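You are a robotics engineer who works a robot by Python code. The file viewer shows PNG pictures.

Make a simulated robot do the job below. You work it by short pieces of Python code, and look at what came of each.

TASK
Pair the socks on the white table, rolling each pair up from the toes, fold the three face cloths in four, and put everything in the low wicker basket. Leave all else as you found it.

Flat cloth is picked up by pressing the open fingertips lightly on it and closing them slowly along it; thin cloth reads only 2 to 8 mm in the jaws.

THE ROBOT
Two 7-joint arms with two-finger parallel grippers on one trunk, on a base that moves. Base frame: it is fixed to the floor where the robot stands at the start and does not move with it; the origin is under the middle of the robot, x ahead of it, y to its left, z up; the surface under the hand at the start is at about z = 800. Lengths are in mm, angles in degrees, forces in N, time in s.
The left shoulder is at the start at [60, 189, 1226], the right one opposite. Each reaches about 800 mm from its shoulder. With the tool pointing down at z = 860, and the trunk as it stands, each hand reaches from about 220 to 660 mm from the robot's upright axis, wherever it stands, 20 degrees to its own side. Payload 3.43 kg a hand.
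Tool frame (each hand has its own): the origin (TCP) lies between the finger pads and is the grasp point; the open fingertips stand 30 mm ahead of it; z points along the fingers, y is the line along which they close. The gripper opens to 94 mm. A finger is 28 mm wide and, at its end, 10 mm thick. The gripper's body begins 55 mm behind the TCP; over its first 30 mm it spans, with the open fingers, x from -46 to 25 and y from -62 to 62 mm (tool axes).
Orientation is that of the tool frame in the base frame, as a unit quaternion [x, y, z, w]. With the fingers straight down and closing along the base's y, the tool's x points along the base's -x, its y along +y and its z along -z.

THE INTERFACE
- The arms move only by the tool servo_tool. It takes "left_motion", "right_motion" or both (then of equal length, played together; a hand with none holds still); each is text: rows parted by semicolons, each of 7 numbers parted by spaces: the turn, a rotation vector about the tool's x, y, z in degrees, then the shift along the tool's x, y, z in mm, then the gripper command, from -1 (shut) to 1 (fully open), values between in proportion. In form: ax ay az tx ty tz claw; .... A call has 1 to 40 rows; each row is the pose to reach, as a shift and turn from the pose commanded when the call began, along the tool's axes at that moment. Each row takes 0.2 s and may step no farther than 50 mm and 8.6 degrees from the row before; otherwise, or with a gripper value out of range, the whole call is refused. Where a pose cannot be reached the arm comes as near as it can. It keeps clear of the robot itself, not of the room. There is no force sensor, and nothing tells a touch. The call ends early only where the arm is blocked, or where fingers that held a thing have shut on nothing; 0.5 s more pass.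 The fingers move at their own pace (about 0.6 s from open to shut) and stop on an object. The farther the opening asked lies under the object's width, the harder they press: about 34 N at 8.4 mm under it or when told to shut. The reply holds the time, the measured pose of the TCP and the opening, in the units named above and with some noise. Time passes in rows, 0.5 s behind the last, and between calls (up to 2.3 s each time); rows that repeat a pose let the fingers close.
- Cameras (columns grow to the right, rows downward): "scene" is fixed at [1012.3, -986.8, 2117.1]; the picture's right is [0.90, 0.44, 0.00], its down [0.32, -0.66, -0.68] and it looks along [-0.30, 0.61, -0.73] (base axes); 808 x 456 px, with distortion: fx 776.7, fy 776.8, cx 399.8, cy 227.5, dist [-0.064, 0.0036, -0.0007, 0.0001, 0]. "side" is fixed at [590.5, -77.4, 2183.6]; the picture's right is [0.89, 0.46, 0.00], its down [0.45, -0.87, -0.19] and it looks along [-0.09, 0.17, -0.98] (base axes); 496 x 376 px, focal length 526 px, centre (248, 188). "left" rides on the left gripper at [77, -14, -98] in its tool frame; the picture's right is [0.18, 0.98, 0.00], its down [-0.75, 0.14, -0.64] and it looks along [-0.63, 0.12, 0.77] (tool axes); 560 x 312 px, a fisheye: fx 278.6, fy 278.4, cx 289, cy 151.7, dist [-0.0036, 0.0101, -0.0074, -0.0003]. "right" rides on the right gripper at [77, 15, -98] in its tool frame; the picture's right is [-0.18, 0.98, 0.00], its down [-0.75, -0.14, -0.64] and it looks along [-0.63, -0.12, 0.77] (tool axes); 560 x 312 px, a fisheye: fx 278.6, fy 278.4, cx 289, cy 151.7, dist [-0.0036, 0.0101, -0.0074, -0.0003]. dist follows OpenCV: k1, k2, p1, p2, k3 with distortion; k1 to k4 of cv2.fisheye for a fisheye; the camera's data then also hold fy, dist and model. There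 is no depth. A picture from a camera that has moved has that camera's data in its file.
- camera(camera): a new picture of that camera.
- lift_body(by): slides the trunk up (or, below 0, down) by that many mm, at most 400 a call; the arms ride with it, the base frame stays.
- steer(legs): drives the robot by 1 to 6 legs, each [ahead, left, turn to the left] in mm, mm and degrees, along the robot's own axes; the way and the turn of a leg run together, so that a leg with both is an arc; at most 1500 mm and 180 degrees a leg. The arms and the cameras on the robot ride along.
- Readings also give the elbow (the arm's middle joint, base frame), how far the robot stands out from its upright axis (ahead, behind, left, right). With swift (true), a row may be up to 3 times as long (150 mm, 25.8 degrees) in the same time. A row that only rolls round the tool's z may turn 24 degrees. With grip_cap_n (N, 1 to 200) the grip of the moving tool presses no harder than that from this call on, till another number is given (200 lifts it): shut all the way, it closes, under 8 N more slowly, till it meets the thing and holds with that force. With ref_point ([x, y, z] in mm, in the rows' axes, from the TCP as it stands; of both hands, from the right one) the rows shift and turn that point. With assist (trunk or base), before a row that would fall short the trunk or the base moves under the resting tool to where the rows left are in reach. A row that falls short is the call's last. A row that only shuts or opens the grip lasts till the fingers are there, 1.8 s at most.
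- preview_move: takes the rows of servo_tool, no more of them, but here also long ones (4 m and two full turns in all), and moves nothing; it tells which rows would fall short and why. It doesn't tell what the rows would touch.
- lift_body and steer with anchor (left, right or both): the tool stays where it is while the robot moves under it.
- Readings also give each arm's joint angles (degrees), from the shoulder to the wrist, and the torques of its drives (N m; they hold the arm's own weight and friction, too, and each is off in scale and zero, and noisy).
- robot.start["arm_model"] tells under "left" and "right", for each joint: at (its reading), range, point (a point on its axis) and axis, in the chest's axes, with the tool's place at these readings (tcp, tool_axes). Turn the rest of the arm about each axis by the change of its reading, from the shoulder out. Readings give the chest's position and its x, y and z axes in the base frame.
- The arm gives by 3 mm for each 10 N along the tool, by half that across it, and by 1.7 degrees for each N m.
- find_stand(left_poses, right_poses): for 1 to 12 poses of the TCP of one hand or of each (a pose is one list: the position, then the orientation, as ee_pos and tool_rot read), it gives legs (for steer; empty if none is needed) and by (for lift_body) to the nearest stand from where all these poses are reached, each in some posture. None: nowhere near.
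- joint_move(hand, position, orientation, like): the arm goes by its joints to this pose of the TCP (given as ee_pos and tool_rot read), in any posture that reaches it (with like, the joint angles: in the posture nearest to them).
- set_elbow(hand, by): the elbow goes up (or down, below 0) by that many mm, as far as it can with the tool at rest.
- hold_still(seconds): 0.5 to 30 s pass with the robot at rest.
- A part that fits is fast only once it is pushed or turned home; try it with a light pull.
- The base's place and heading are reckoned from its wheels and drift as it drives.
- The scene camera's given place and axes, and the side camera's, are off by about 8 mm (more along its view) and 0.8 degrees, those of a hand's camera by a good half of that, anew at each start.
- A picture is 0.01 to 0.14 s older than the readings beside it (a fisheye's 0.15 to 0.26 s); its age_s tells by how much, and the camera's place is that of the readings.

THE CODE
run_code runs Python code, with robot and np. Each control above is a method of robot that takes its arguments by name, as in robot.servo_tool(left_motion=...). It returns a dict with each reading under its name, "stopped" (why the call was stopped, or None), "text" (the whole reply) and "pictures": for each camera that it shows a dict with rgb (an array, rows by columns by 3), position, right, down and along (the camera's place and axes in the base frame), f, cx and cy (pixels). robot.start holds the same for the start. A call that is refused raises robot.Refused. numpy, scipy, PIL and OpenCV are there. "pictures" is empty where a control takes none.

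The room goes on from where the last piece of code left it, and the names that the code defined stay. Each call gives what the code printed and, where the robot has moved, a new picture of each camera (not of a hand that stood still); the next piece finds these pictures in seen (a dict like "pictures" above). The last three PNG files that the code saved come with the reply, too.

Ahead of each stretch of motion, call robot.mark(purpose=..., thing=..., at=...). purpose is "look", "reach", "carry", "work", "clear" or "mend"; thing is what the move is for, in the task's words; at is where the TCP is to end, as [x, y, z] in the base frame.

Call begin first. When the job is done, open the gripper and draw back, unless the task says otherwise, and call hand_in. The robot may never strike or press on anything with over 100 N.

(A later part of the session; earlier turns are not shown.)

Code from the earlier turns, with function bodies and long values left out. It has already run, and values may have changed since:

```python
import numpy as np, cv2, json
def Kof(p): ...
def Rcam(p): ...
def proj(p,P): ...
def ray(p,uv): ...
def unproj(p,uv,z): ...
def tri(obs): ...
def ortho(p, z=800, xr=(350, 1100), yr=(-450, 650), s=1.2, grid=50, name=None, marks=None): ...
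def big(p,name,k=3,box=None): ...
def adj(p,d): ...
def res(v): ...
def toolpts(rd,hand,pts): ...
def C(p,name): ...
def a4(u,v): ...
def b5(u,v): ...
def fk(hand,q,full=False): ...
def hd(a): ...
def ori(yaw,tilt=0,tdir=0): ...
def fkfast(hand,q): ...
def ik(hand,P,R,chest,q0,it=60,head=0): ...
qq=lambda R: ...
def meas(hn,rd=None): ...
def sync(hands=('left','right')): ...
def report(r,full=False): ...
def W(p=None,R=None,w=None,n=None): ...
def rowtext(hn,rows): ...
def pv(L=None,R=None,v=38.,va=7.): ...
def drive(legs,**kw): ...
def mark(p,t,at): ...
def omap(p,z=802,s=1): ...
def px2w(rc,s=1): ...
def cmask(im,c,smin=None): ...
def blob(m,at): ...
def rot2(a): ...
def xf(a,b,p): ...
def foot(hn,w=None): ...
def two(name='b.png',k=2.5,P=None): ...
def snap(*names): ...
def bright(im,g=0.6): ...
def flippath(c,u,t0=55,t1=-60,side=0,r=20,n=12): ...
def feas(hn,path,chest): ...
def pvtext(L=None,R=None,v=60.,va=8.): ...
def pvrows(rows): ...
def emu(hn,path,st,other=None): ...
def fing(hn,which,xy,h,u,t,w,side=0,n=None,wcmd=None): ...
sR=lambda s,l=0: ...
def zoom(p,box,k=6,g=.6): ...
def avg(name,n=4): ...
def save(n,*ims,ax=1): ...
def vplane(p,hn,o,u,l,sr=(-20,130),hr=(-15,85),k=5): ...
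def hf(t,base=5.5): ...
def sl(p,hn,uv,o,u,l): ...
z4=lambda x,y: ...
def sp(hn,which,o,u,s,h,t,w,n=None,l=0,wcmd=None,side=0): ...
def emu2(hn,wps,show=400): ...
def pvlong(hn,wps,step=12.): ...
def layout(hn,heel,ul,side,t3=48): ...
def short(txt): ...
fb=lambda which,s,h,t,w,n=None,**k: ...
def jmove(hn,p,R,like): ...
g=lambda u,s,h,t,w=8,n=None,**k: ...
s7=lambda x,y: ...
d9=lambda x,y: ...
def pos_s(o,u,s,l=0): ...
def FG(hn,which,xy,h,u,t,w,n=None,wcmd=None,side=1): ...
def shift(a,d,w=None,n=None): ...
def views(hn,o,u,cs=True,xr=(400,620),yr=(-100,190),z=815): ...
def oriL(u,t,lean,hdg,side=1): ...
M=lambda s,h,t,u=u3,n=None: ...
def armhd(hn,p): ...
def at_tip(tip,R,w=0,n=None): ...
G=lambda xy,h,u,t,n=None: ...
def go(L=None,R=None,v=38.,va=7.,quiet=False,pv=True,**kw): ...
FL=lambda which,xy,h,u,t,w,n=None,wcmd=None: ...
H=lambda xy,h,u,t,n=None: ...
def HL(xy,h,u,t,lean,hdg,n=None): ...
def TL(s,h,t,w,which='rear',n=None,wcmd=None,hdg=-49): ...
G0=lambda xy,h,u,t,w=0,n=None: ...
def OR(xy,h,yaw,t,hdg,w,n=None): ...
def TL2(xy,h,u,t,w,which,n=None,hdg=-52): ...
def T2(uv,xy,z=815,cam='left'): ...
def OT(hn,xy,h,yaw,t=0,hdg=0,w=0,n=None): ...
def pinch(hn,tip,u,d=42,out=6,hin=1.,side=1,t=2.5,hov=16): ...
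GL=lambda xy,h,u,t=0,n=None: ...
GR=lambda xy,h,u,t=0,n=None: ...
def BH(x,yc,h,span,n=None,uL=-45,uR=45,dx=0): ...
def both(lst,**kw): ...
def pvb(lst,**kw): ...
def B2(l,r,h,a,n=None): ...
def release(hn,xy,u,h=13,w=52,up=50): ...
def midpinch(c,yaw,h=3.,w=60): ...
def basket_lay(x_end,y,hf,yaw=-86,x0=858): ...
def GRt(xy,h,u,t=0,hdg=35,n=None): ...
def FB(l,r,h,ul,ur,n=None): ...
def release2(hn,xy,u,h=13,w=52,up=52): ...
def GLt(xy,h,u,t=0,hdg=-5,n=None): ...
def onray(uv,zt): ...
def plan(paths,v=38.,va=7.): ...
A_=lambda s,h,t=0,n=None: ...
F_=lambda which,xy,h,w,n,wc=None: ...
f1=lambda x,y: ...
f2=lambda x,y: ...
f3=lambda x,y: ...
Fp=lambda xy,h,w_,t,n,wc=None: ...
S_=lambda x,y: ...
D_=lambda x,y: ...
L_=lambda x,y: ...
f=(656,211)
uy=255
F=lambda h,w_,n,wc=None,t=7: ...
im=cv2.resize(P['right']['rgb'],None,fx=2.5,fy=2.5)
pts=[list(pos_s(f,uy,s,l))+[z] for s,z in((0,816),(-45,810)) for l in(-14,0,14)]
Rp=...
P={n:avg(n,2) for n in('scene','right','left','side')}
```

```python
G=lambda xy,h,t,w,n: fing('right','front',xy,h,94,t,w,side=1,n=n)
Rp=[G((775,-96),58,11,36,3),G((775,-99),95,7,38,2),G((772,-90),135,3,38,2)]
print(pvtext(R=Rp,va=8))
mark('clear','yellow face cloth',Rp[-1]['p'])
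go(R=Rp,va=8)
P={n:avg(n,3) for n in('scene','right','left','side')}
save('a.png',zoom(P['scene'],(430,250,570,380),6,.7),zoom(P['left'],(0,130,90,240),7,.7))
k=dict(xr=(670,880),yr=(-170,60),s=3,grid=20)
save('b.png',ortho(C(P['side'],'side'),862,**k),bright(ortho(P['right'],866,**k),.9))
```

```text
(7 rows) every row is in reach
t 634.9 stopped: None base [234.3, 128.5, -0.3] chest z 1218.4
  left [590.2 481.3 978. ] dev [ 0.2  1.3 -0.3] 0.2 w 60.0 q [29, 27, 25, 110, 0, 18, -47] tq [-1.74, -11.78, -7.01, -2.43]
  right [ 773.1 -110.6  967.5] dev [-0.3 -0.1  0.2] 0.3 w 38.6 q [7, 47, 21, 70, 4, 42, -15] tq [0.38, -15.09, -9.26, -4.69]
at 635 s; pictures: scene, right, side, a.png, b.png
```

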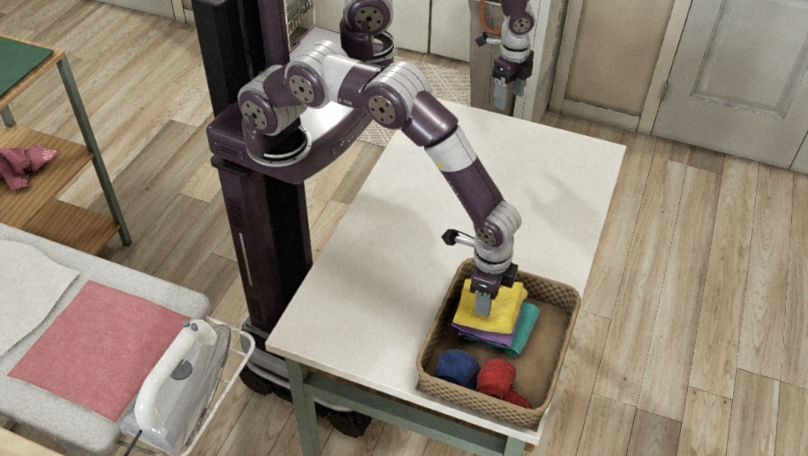

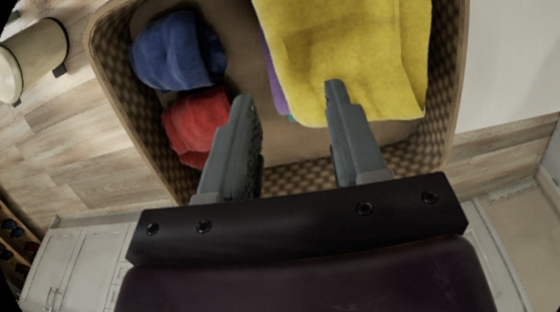

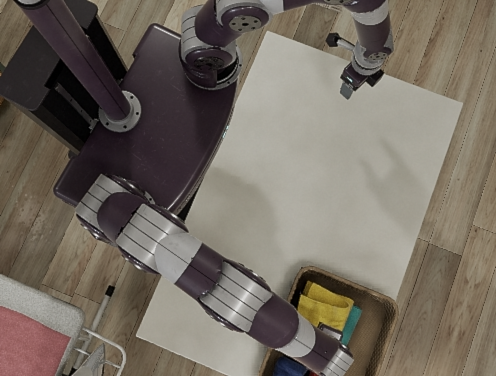

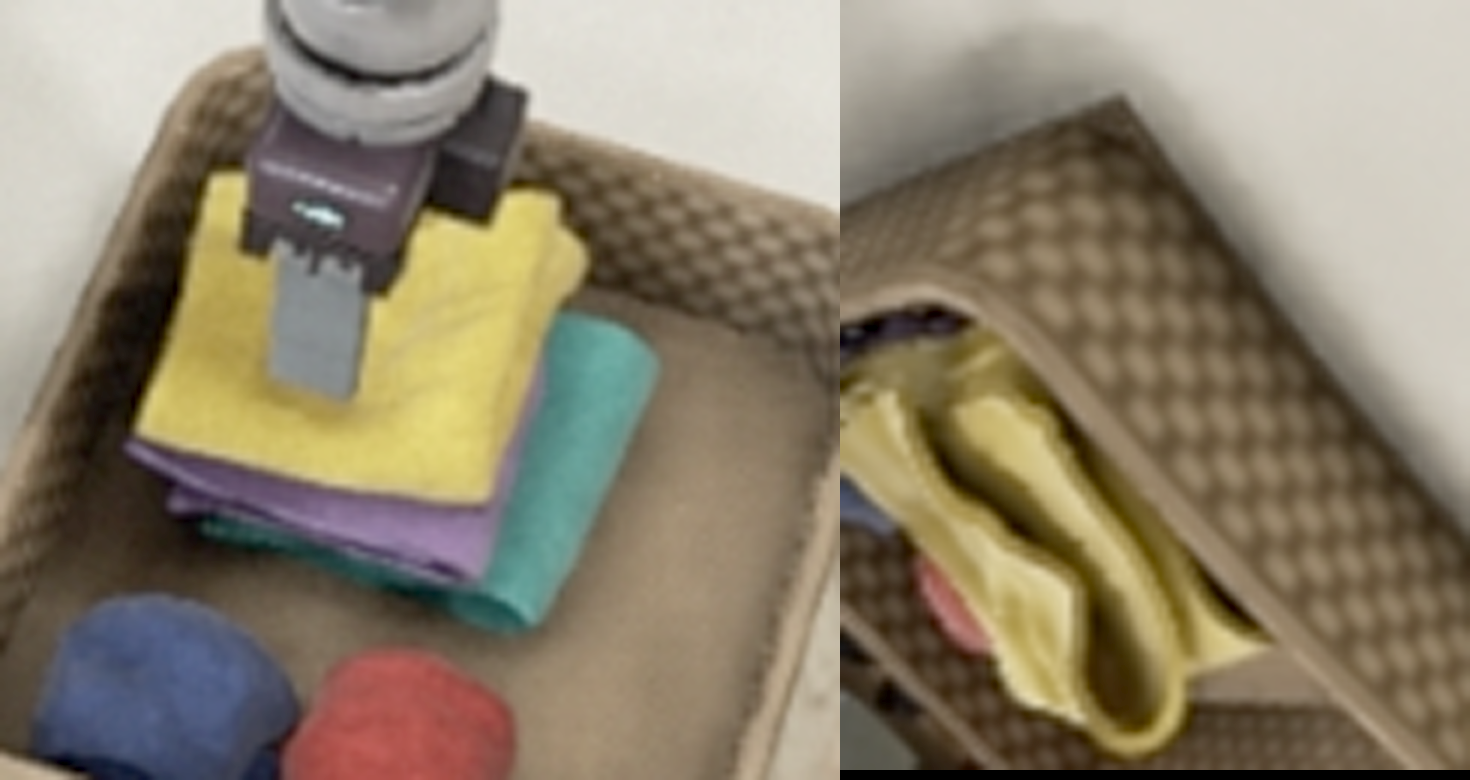

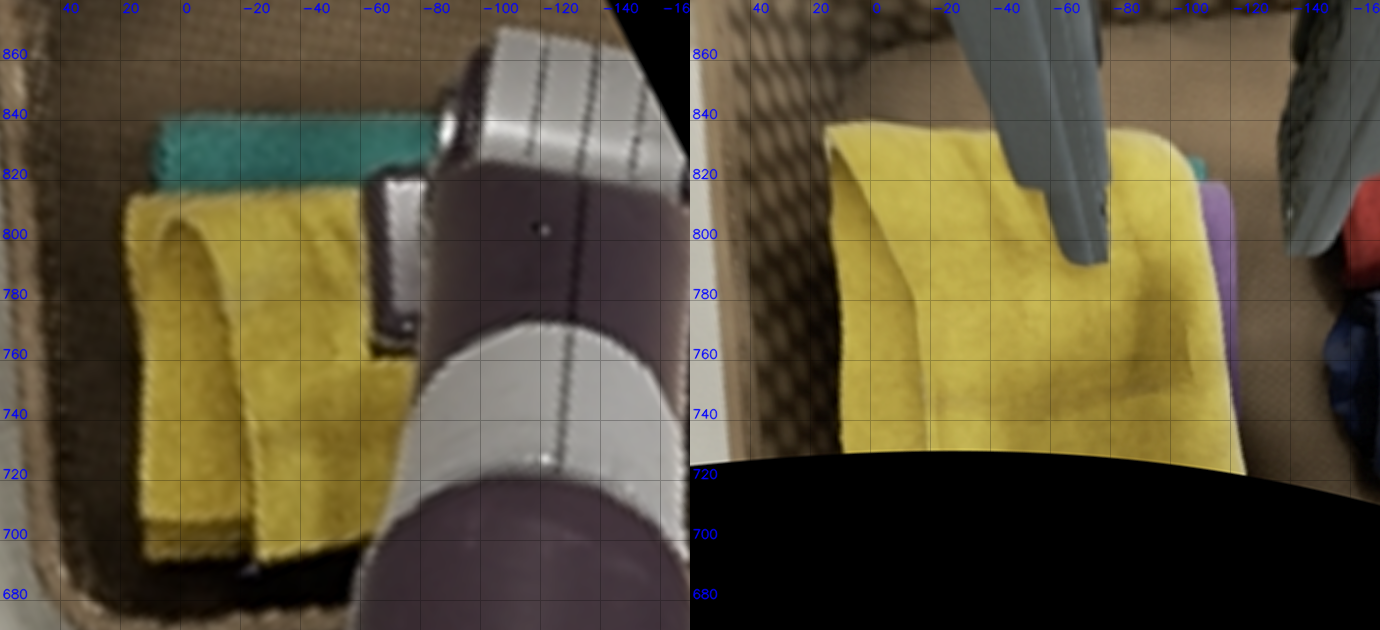

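```python
P={n:avg(n,6) for n in('scene','right','left','side')}
sc=C(P['scene'],'scene'); sd=C(P['side'],'side')
save('e.png',zoom(P['scene'],(445,270,545,360),9,.8),zoom(P['side'],(285,272,365,352),10,.8))
def sp(x,y): return proj(sd,[[x,y,862]])[0]
print('L4 corner',tri([(sc,(465.0,278.7)),(sd,sp(693,-27))]))
print('top tube end',tri([(sc,(522,282.5)),(sd,sp(808,-5))]))
print('bottom tube end',tri([(sc,(527.5,291)),(sd,sp(814,17))]))
for z in (860,870,880,890): print(z,'fold near',unproj(sc,(452.3,322.3),z).round(),'fold far',unproj(sc,(511,332.5),z).round(),'purple L4',unproj(sc,(450.5,324),z-15).round())
```

```text
L4 corner (array([692.4, -27.3, 876.4]), [0.6, 0.6])
top tube end (array([803.9,  -5.9, 901.6]), [2.7, 2.7])
bottom tube end (array([815.8,  17.7, 854.2]), [0.5, 0.5])
860 fold near [[ 710. -129.  860.]] fold far [[ 824. -100.  860.]] purple L4 [[ 705. -124.  845.]]
870 fold near [[ 712. -135.  870.]] fold far [[ 825. -107.  870.]] purple L4 [[ 707. -131.  855.]]
880 fold near [[ 715. -142.  880.]] fold far [[ 827. -114.  880.]] purple L4 [[ 710. -137.  865.]]
890 fold near [[ 717. -149.  890.]] fold far [[ 828. -121.  890.]] purple L4 [[ 712. -144.  875.]]
at 635 s; pictures: e.png
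```

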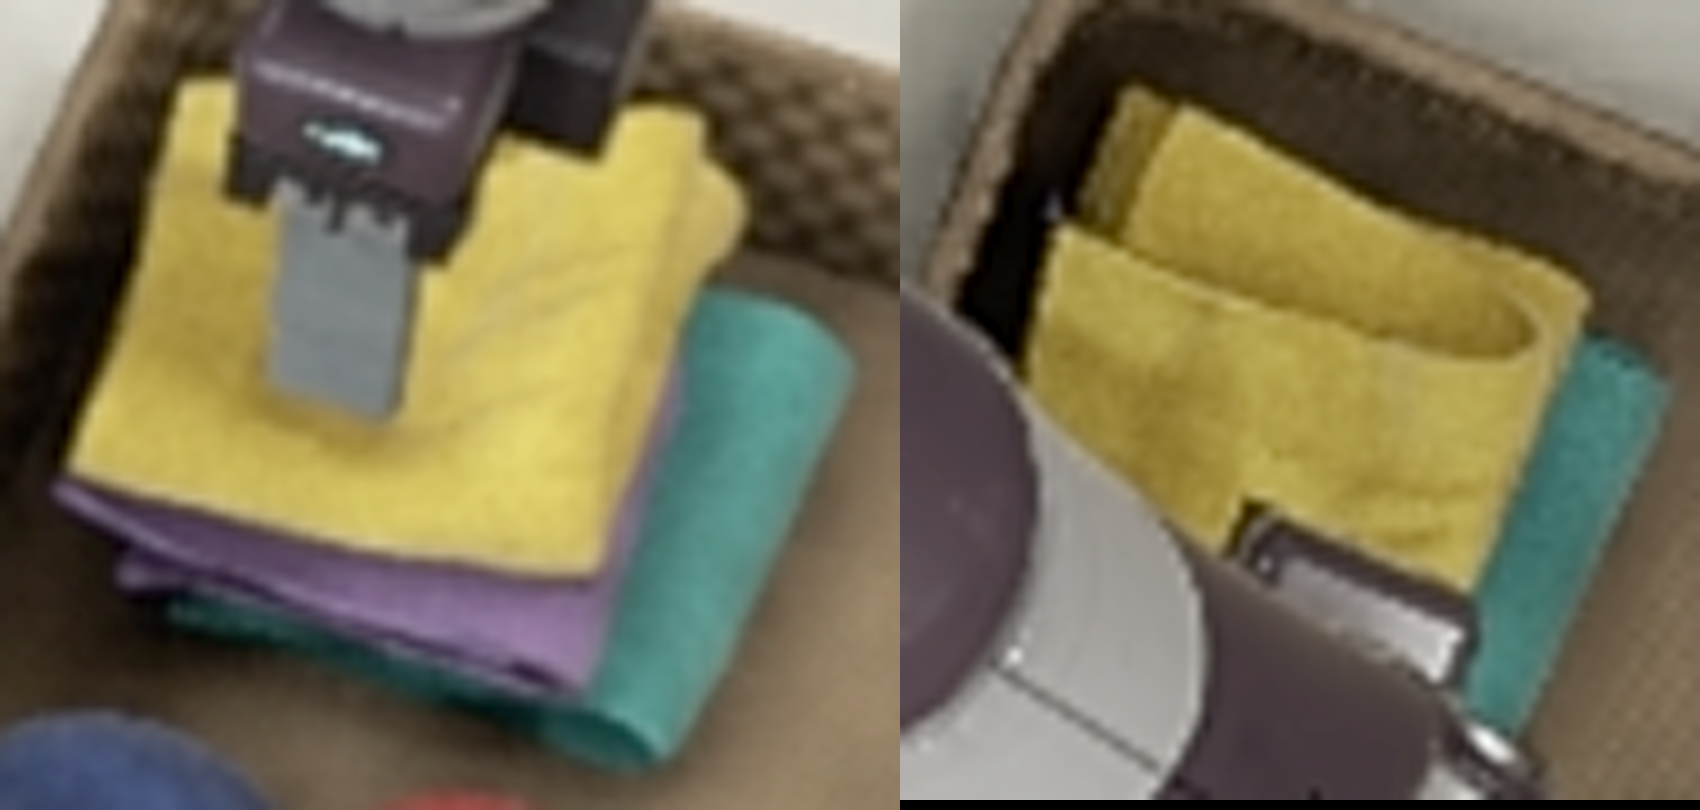

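```python
Rp=[OR((745,-84),108,4,1,94,14,n=2),OR((730,-72),84,4,0,0,8,n=2),OR((730,-70),60,4,0,0,8,n=2),OR((730,-42),60,4,0,0,8,n=4),OR((730,-42),92,4,0,0,8,n=2),OR((745,-85),135,4,0,0,20,n=3)]
print(pvtext(R=Rp,va=8))
mark('work','yellow face cloth',Rp[3]['p'])
go(R=Rp,va=8)
P={n:avg(n,3) for n in('scene','right','left','side')}
save('a.png',zoom(P['scene'],(430,250,570,380),6,.7),zoom(P['left'],(0,130,90,240),7,.7))
k=dict(xr=(670,880),yr=(-170,60),s=3,grid=20)
save('b.png',ortho(C(P['side'],'side'),868,**k),bright(ortho(P['right'],872,**k),.9))
```

```text
(15 rows) every row is in reach
t 638.3 stopped: None base [234.3, 128.5, -0.3] chest z 1218.4
  left [590.2 480.9 978.1] dev [ 0.2  0.9 -0.2] 0.2 w 60.0 q [29, 27, 25, 110, 0, 18, -47] tq [-1.69, -12.63, -6.9, -2.17]
  right [745.1 -85.5 968.9] dev [ 0.1 -0.5  0.6] 0.3 w 19.7 q [3, 41, 25, 77, 0, 36, -8] tq [-0.3, -14.08, -9.02, -4.33]
at 638 s; pictures: scene, right, side, a.png, b.png
```

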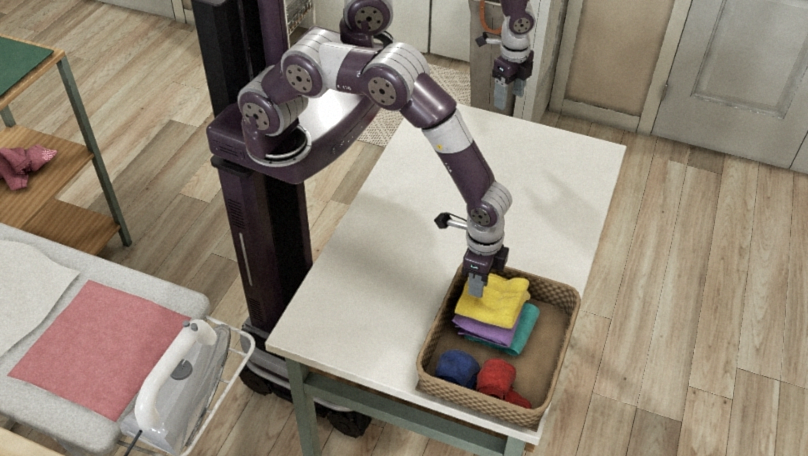

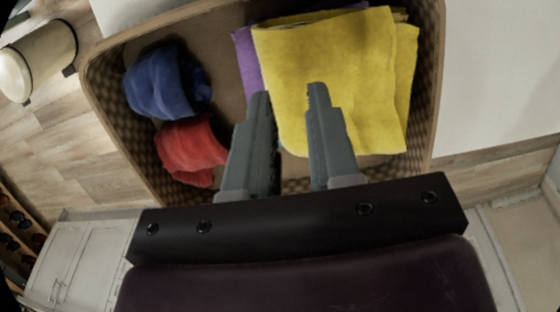

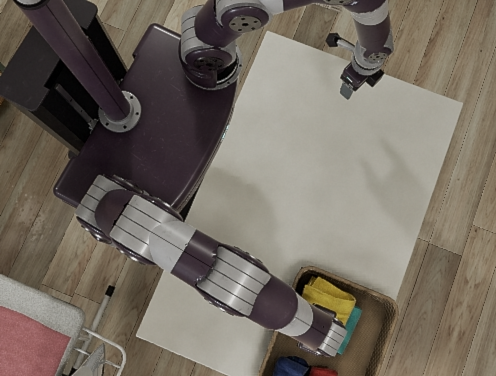

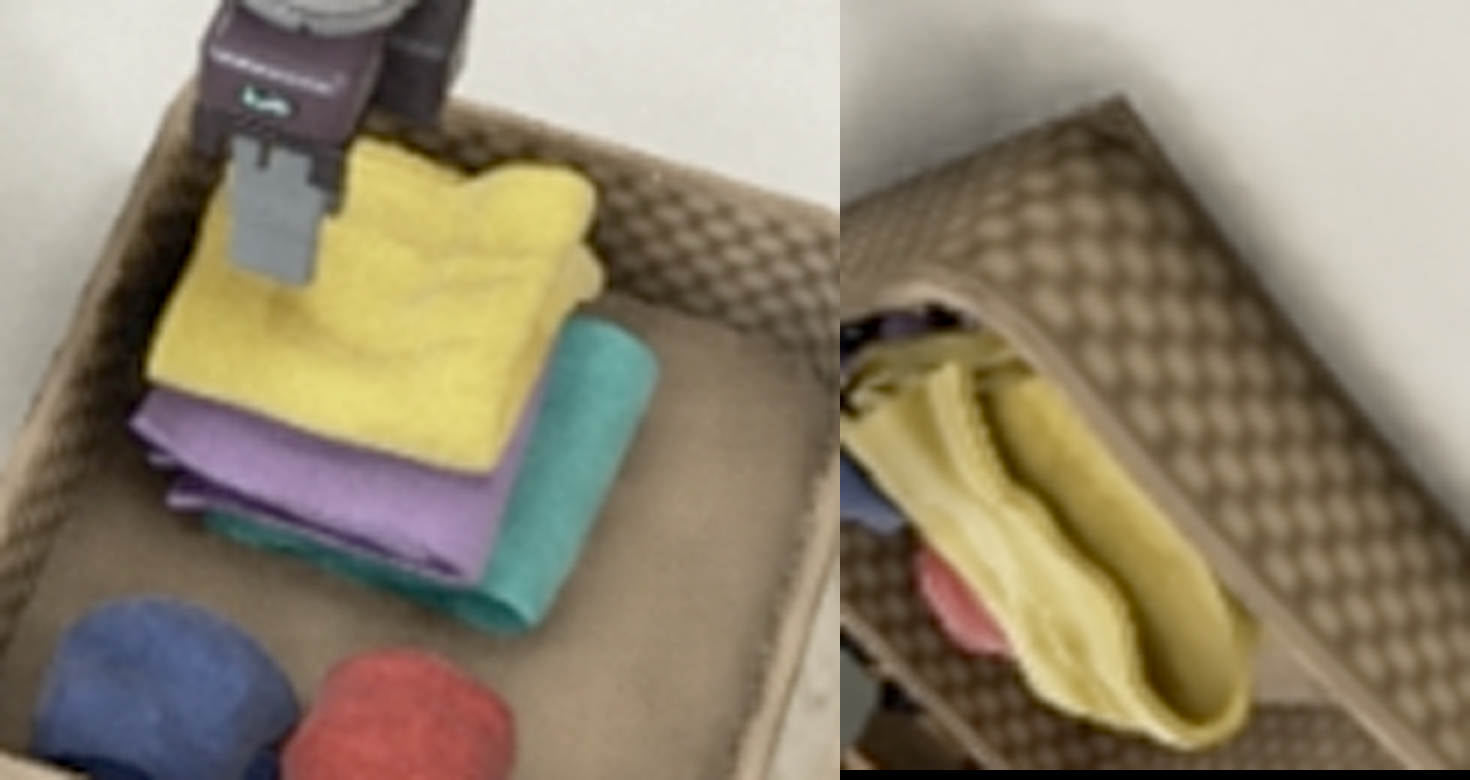

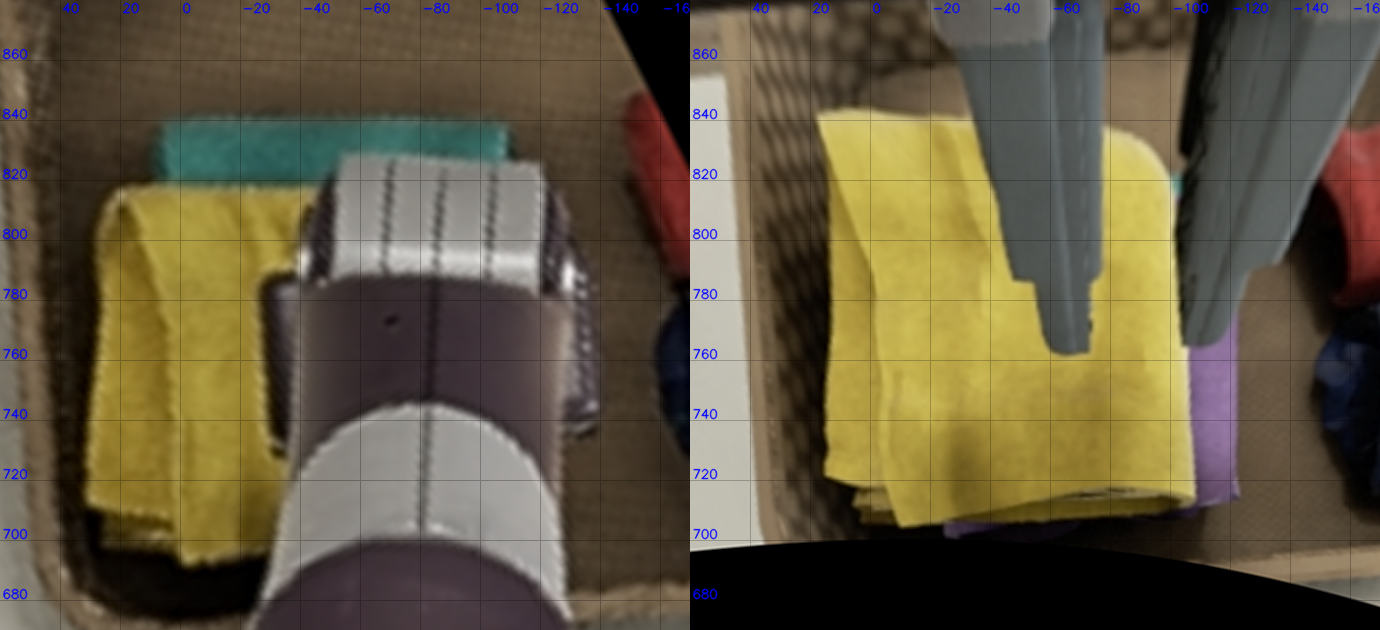

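```python
P={n:avg(n,8) for n in('scene','right','left','side')}
sc=C(P['scene'],'scene'); sd=C(P['side'],'side')
save('e.png',zoom(P['scene'],(440,300,500,355),15,.7),zoom(P['side'],(290,265,340,315),16,.6))
save('f.png',zoom(P['right'],(220,0,440,70),8,.55))
save('g.png',zoom(P['left'],(0,160,70,240),11,.6))
```

```text
at 638 s; pictures: e.png, f.png, g.png
```

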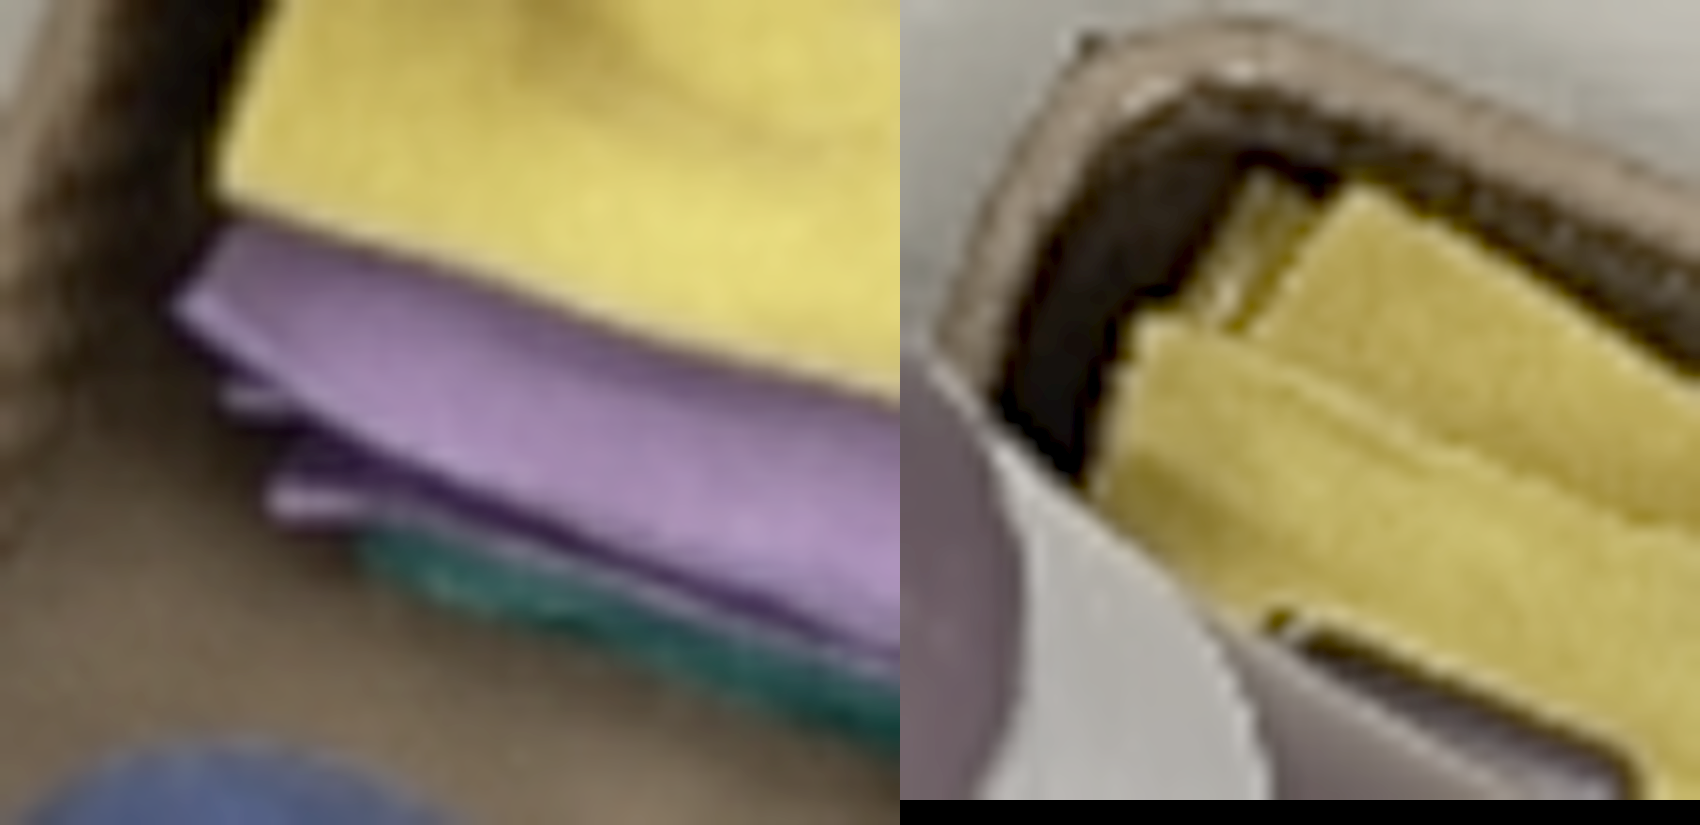

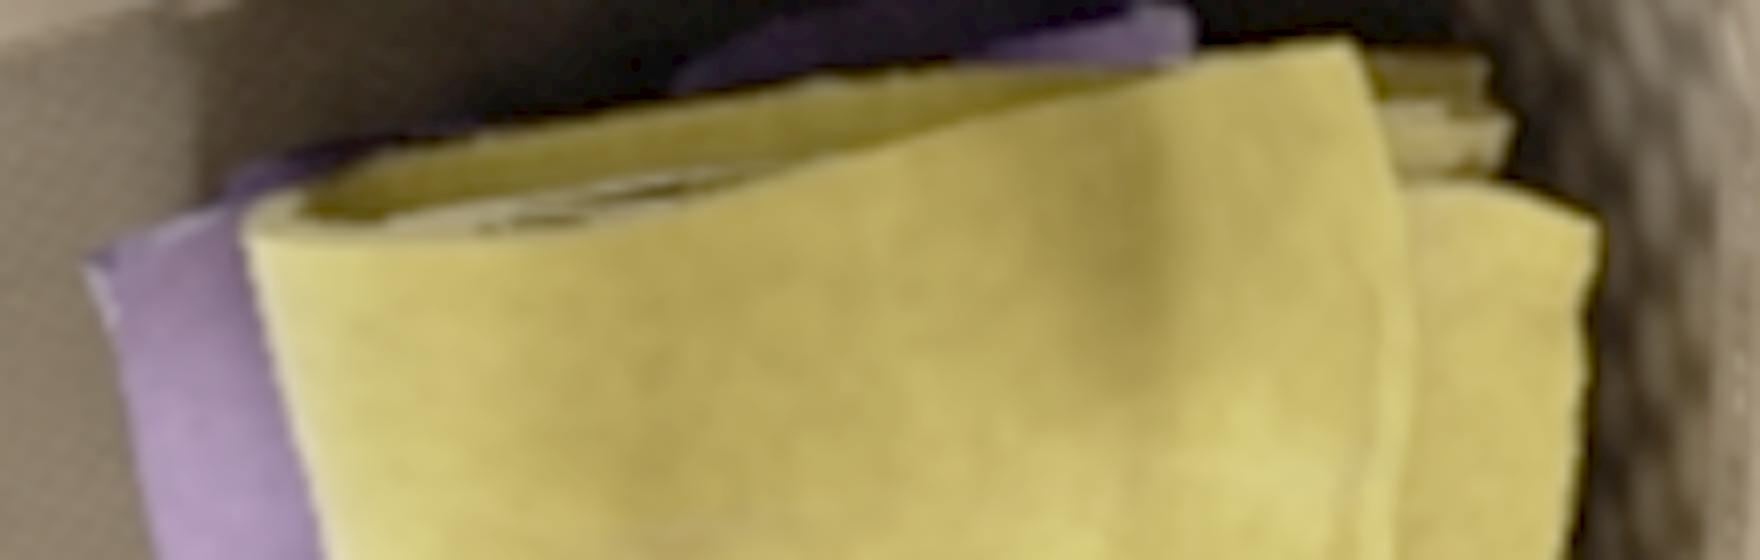

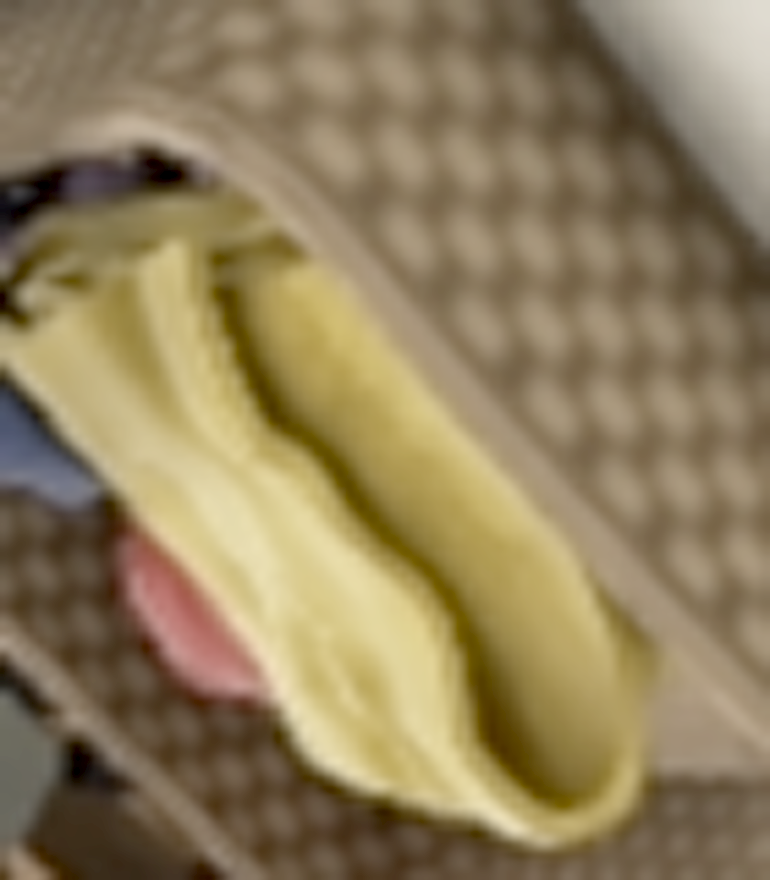

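```python
D_=lambda x,y:(290+(x-900)/16-.5,265+y/16-.5); R_=lambda x,y:(220+x/8-.5,y/8-.5); S_=lambda x,y:(440+x/15-.5,300+y/15-.5); L_=lambda x,y:(x/11-.5,160+y/11-.5)
pr=dict(P['right']); pr['position']=np.array(pr['position'])-np.array([7,-2,4])
for nm,a,b in (('Y4',D_(1135,315),R_(1355,40)),('Y3',D_(1350,185),R_(1600,222)),('Y2',D_(1290,190),R_(1515,118)),('Y1',D_(1258,175),R_(1488,57))):
    print(nm,tri([(sd,a),(pr,b)]))
print('Y4 left',tri([(sd,D_(1135,315)),(P['left'],L_(180,240))]))
print('Y3 left',tri([(sd,D_(1350,185)),(P['left'],L_(310,262))]))
print('P4',tri([(sc,S_(175,305)),(pr,R_(85,265))]))
print('P2',unproj(sc,S_(222,400),835).round(),'P1',unproj(sc,S_(268,500),819).round(),'teal tube end',unproj(sc,S_(358,550),812).round())
```

```text
Y4 (array([695.1,  -2.3, 857. ]), [4.2, 4.2])
Y3 (array([717.2,  30.9, 843. ]), [4.2, 4.2])
Y2 (array([710.5,  27.9, 824.5]), [3.6, 3.6])
Y1 (array([705.9,  28.9, 813. ]), [3.4, 3.4])
Y4 left (array([688.4,  -2.1, 869.8]), [1.9, 1.9])
Y3 left (array([704.2,  28.4, 866. ]), [7.4, 7.4])
P4 (array([ 707.4, -123.7,  861. ]), [1.9, 1.9])
P2 [[ 711. -118.  835.]] P1 [[ 720. -120.  819.]] teal tube end [[ 732. -117.  812.]]
at 638 s; pictures: none, as the robot has not moved
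```

```python
f=(764,-79)
F=lambda h,w_,n,wc=None,t=6: fing('right','front',f,h,93,t,w_,side=1,n=n,wcmd=wc)
Rp=[F(92,34,2,t=4),F(48,34,3),F(48,22,2),F(48.5,13,2),F(49,9,2,0),F(49,9,2,0)]
print(pvtext(R=Rp))
mark('mend','yellow face cloth',Rp[-1]['p'])
go(R=Rp,grip_cap_n=12)
P={n:avg(n,2) for n in('scene','right')}
save('a.png',zoom(P['scene'],(430,250,570,380),6,.7),cv2.resize(bright(P['right']['rgb'],.75),None,fx=1.9,fy=1.9))
```

```text
(13 rows) every row is in reach
t 641.8 stopped: None base [234.3, 128.5, -0.3] chest z 1218.4
  left [590.2 481.7 977.8] dev [ 0.2  1.7 -0.5] 0.2 w 60.0 q [29, 27, 25, 110, 0, 18, -47] tq [-1.27, -12.09, -7.28, -2.22]
  right [764.6 -86.6 883.9] dev [0.2 0.  2.2] 0.4 w 13.6 q [6, 57, 24, 65, 11, 35, -18] tq [1.05, -13.44, -6.56, -2.61]
at 642 s; pictures: scene, right, side, a.png
```

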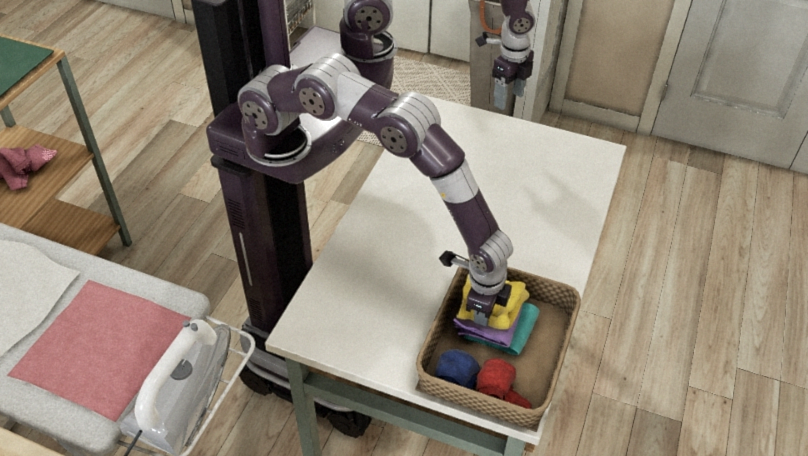

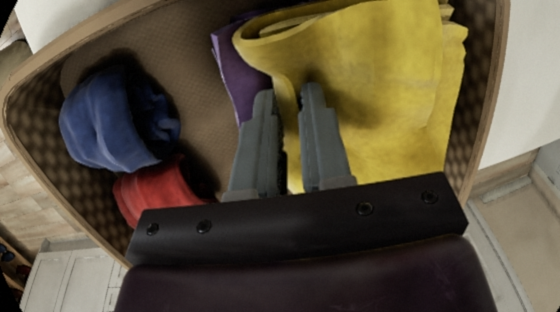

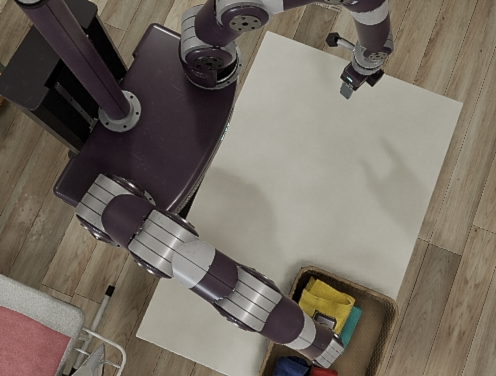

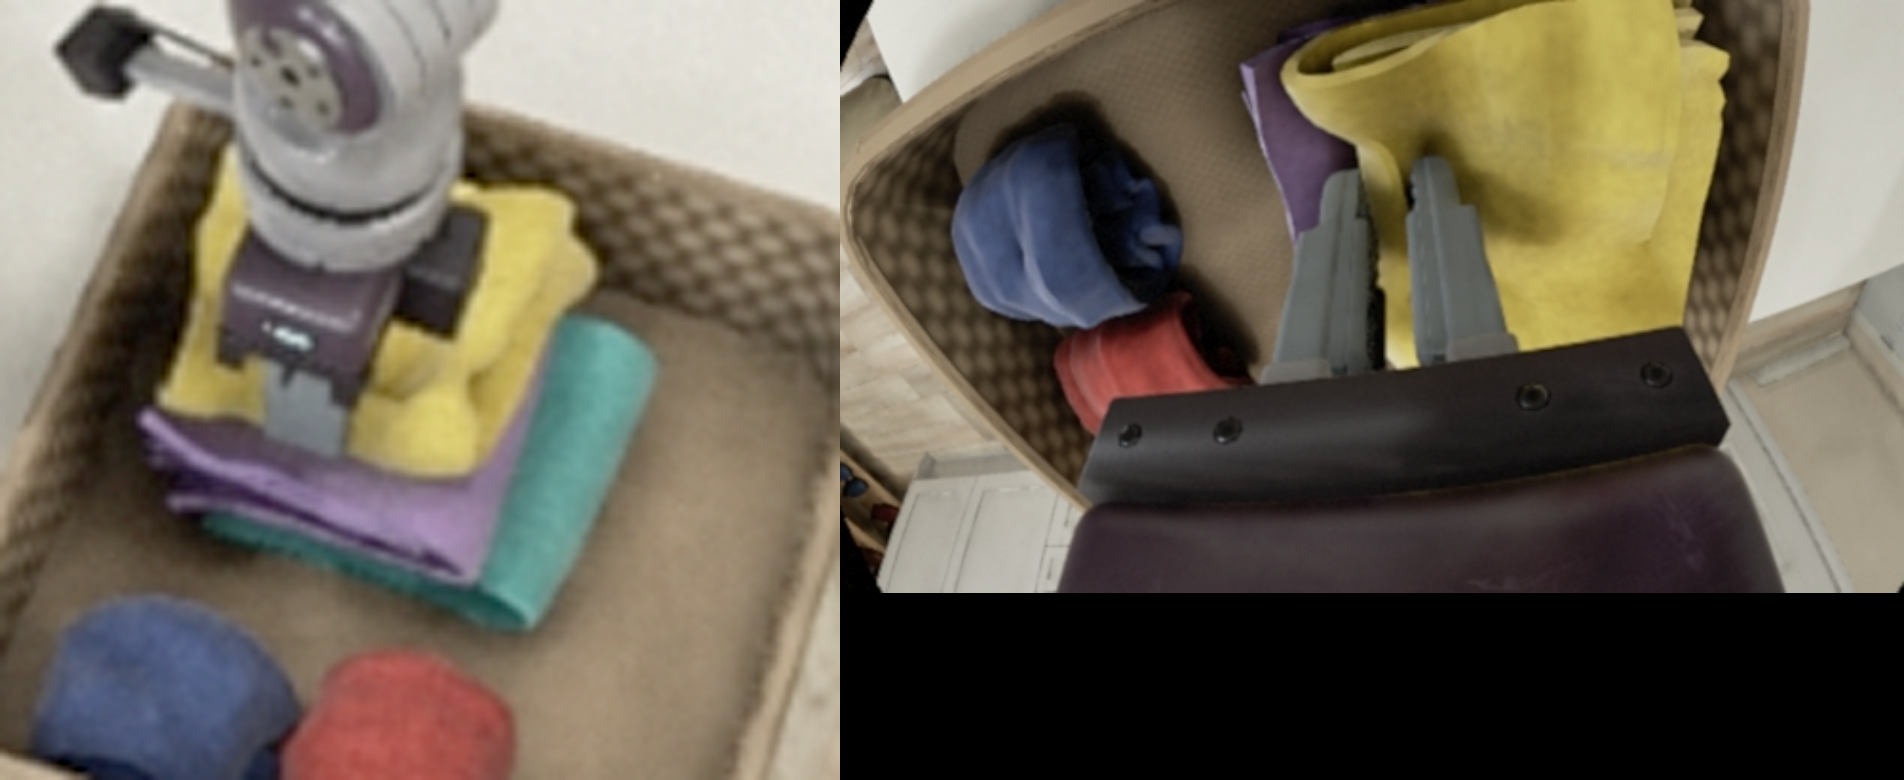

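```python
Rp=[OR((764,-86),74,3,6,93,0,n=2),OR((767,-108),78,3,8,93,0,n=3),OR((768,-114),57,3,9,93,0,n=2)]
mark('mend','yellow face cloth',Rp[-1]['p'])
go(R=Rp)
P={n:avg(n,2) for n in('scene','right','side')}
k=dict(xr=(670,880),yr=(-170,60),s=3,grid=20)
save('a.png',ortho(C(P['side'],'side'),865,**k),cv2.resize(bright(P['right']['rgb'],.75),None,fx=1.9,fy=1.9))
```

```text
t 643.6 stopped: None base [234.3, 128.5, -0.3] chest z 1218.5
  left [590.2 481.1 978. ] dev [ 0.2  1.1 -0.3] 0.2 w 60.0 q [29, 27, 25, 110, 0, 18, -47] tq [-1.39, -11.94, -6.81, -2.01]
  right [ 768.4 -118.6  890.6] dev [0.2 0.1 0.7] 0.4 w 11.9 q [11, 58, 23, 62, 14, 39, -25] tq [0.38, -15.73, -7.85, -3.46]
at 644 s; pictures: scene, right, side, a.png
```

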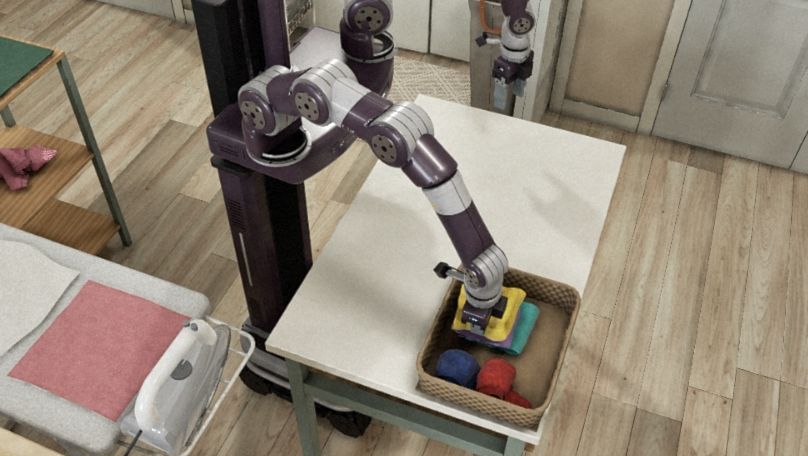

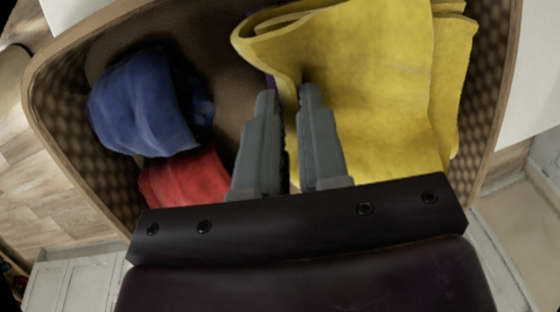

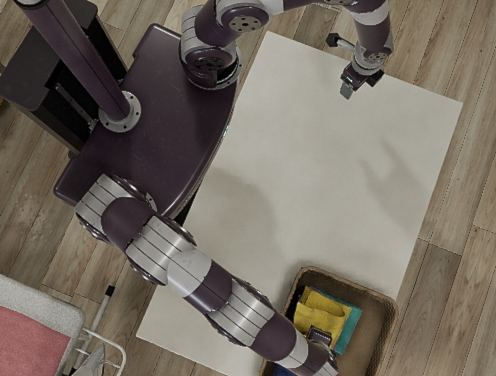

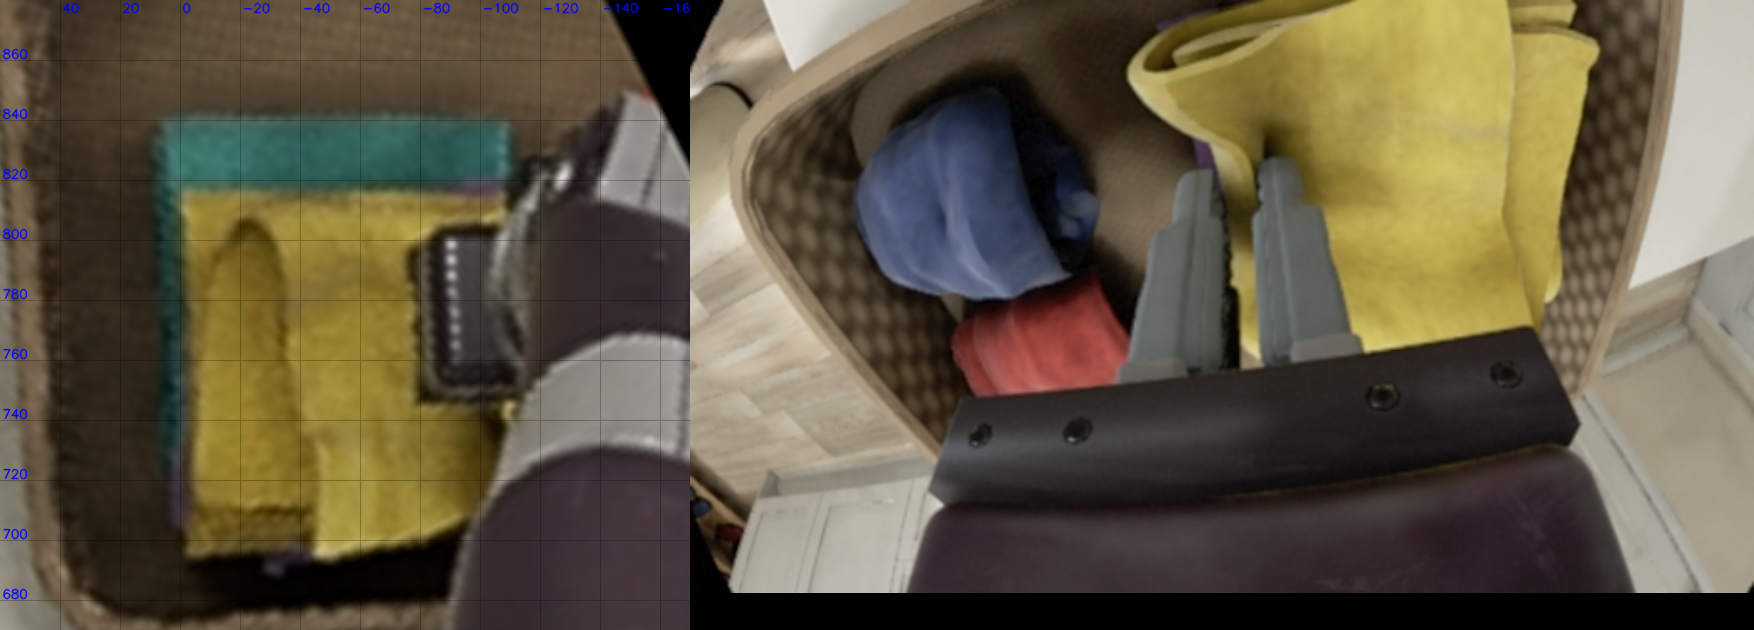

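```python
G=lambda xy,h,t,w,n: fing('right','front',xy,h,93,t,w,side=1,n=n)
Rp=[G((768,-108),59,8,30,3),G((768,-110),96,5,30,2),G((748,-52),108,-2,60,3),G((737,-17),88,-7,72,2)]
print(pvtext(R=Rp))
mark('mend','yellow face cloth',Rp[-1]['p'])
go(R=Rp)
P={n:avg(n,3) for n in('scene','right','side')}
im=cv2.resize(bright(P['right']['rgb'],.8),None,fx=2.4,fy=2.4)
pts=[list(pos_s((737,-17),93,s,l))+[z] for s,z in((0,860),(-71,872)) for l in(-14,0,14)]
for q in proj(P['right'],pts): cv2.circle(im,(int(q[0]*2.4),int(q[1]*2.4)),3,(255,0,0),-1)
save('a.png',im)
save('b.png',zoom(P['scene'],(430,250,570,380),6,.7),bright(ortho(P['right'],868,**k),.9))
```

```text
(10 rows) every row is in reach
t 646.1 stopped: None base [234.3, 128.5, -0.3] chest z 1218.4
  left [590.3 481.5 977.9] dev [ 0.3  1.5 -0.4] 0.2 w 60.0 q [29, 27, 25, 110, 0, 18, -47] tq [-1.51, -12.05, -6.98, -2.16]
  right [739.3 -48.9 925.6] dev [0.6 0.1 0.1] 0.0 w 72.2 q [-4, 45, 28, 75, -13, 32, 12] tq [0.73, -15.05, -8.8, -3.18]
at 646 s; pictures: scene, right, side, a.png, b.png
```

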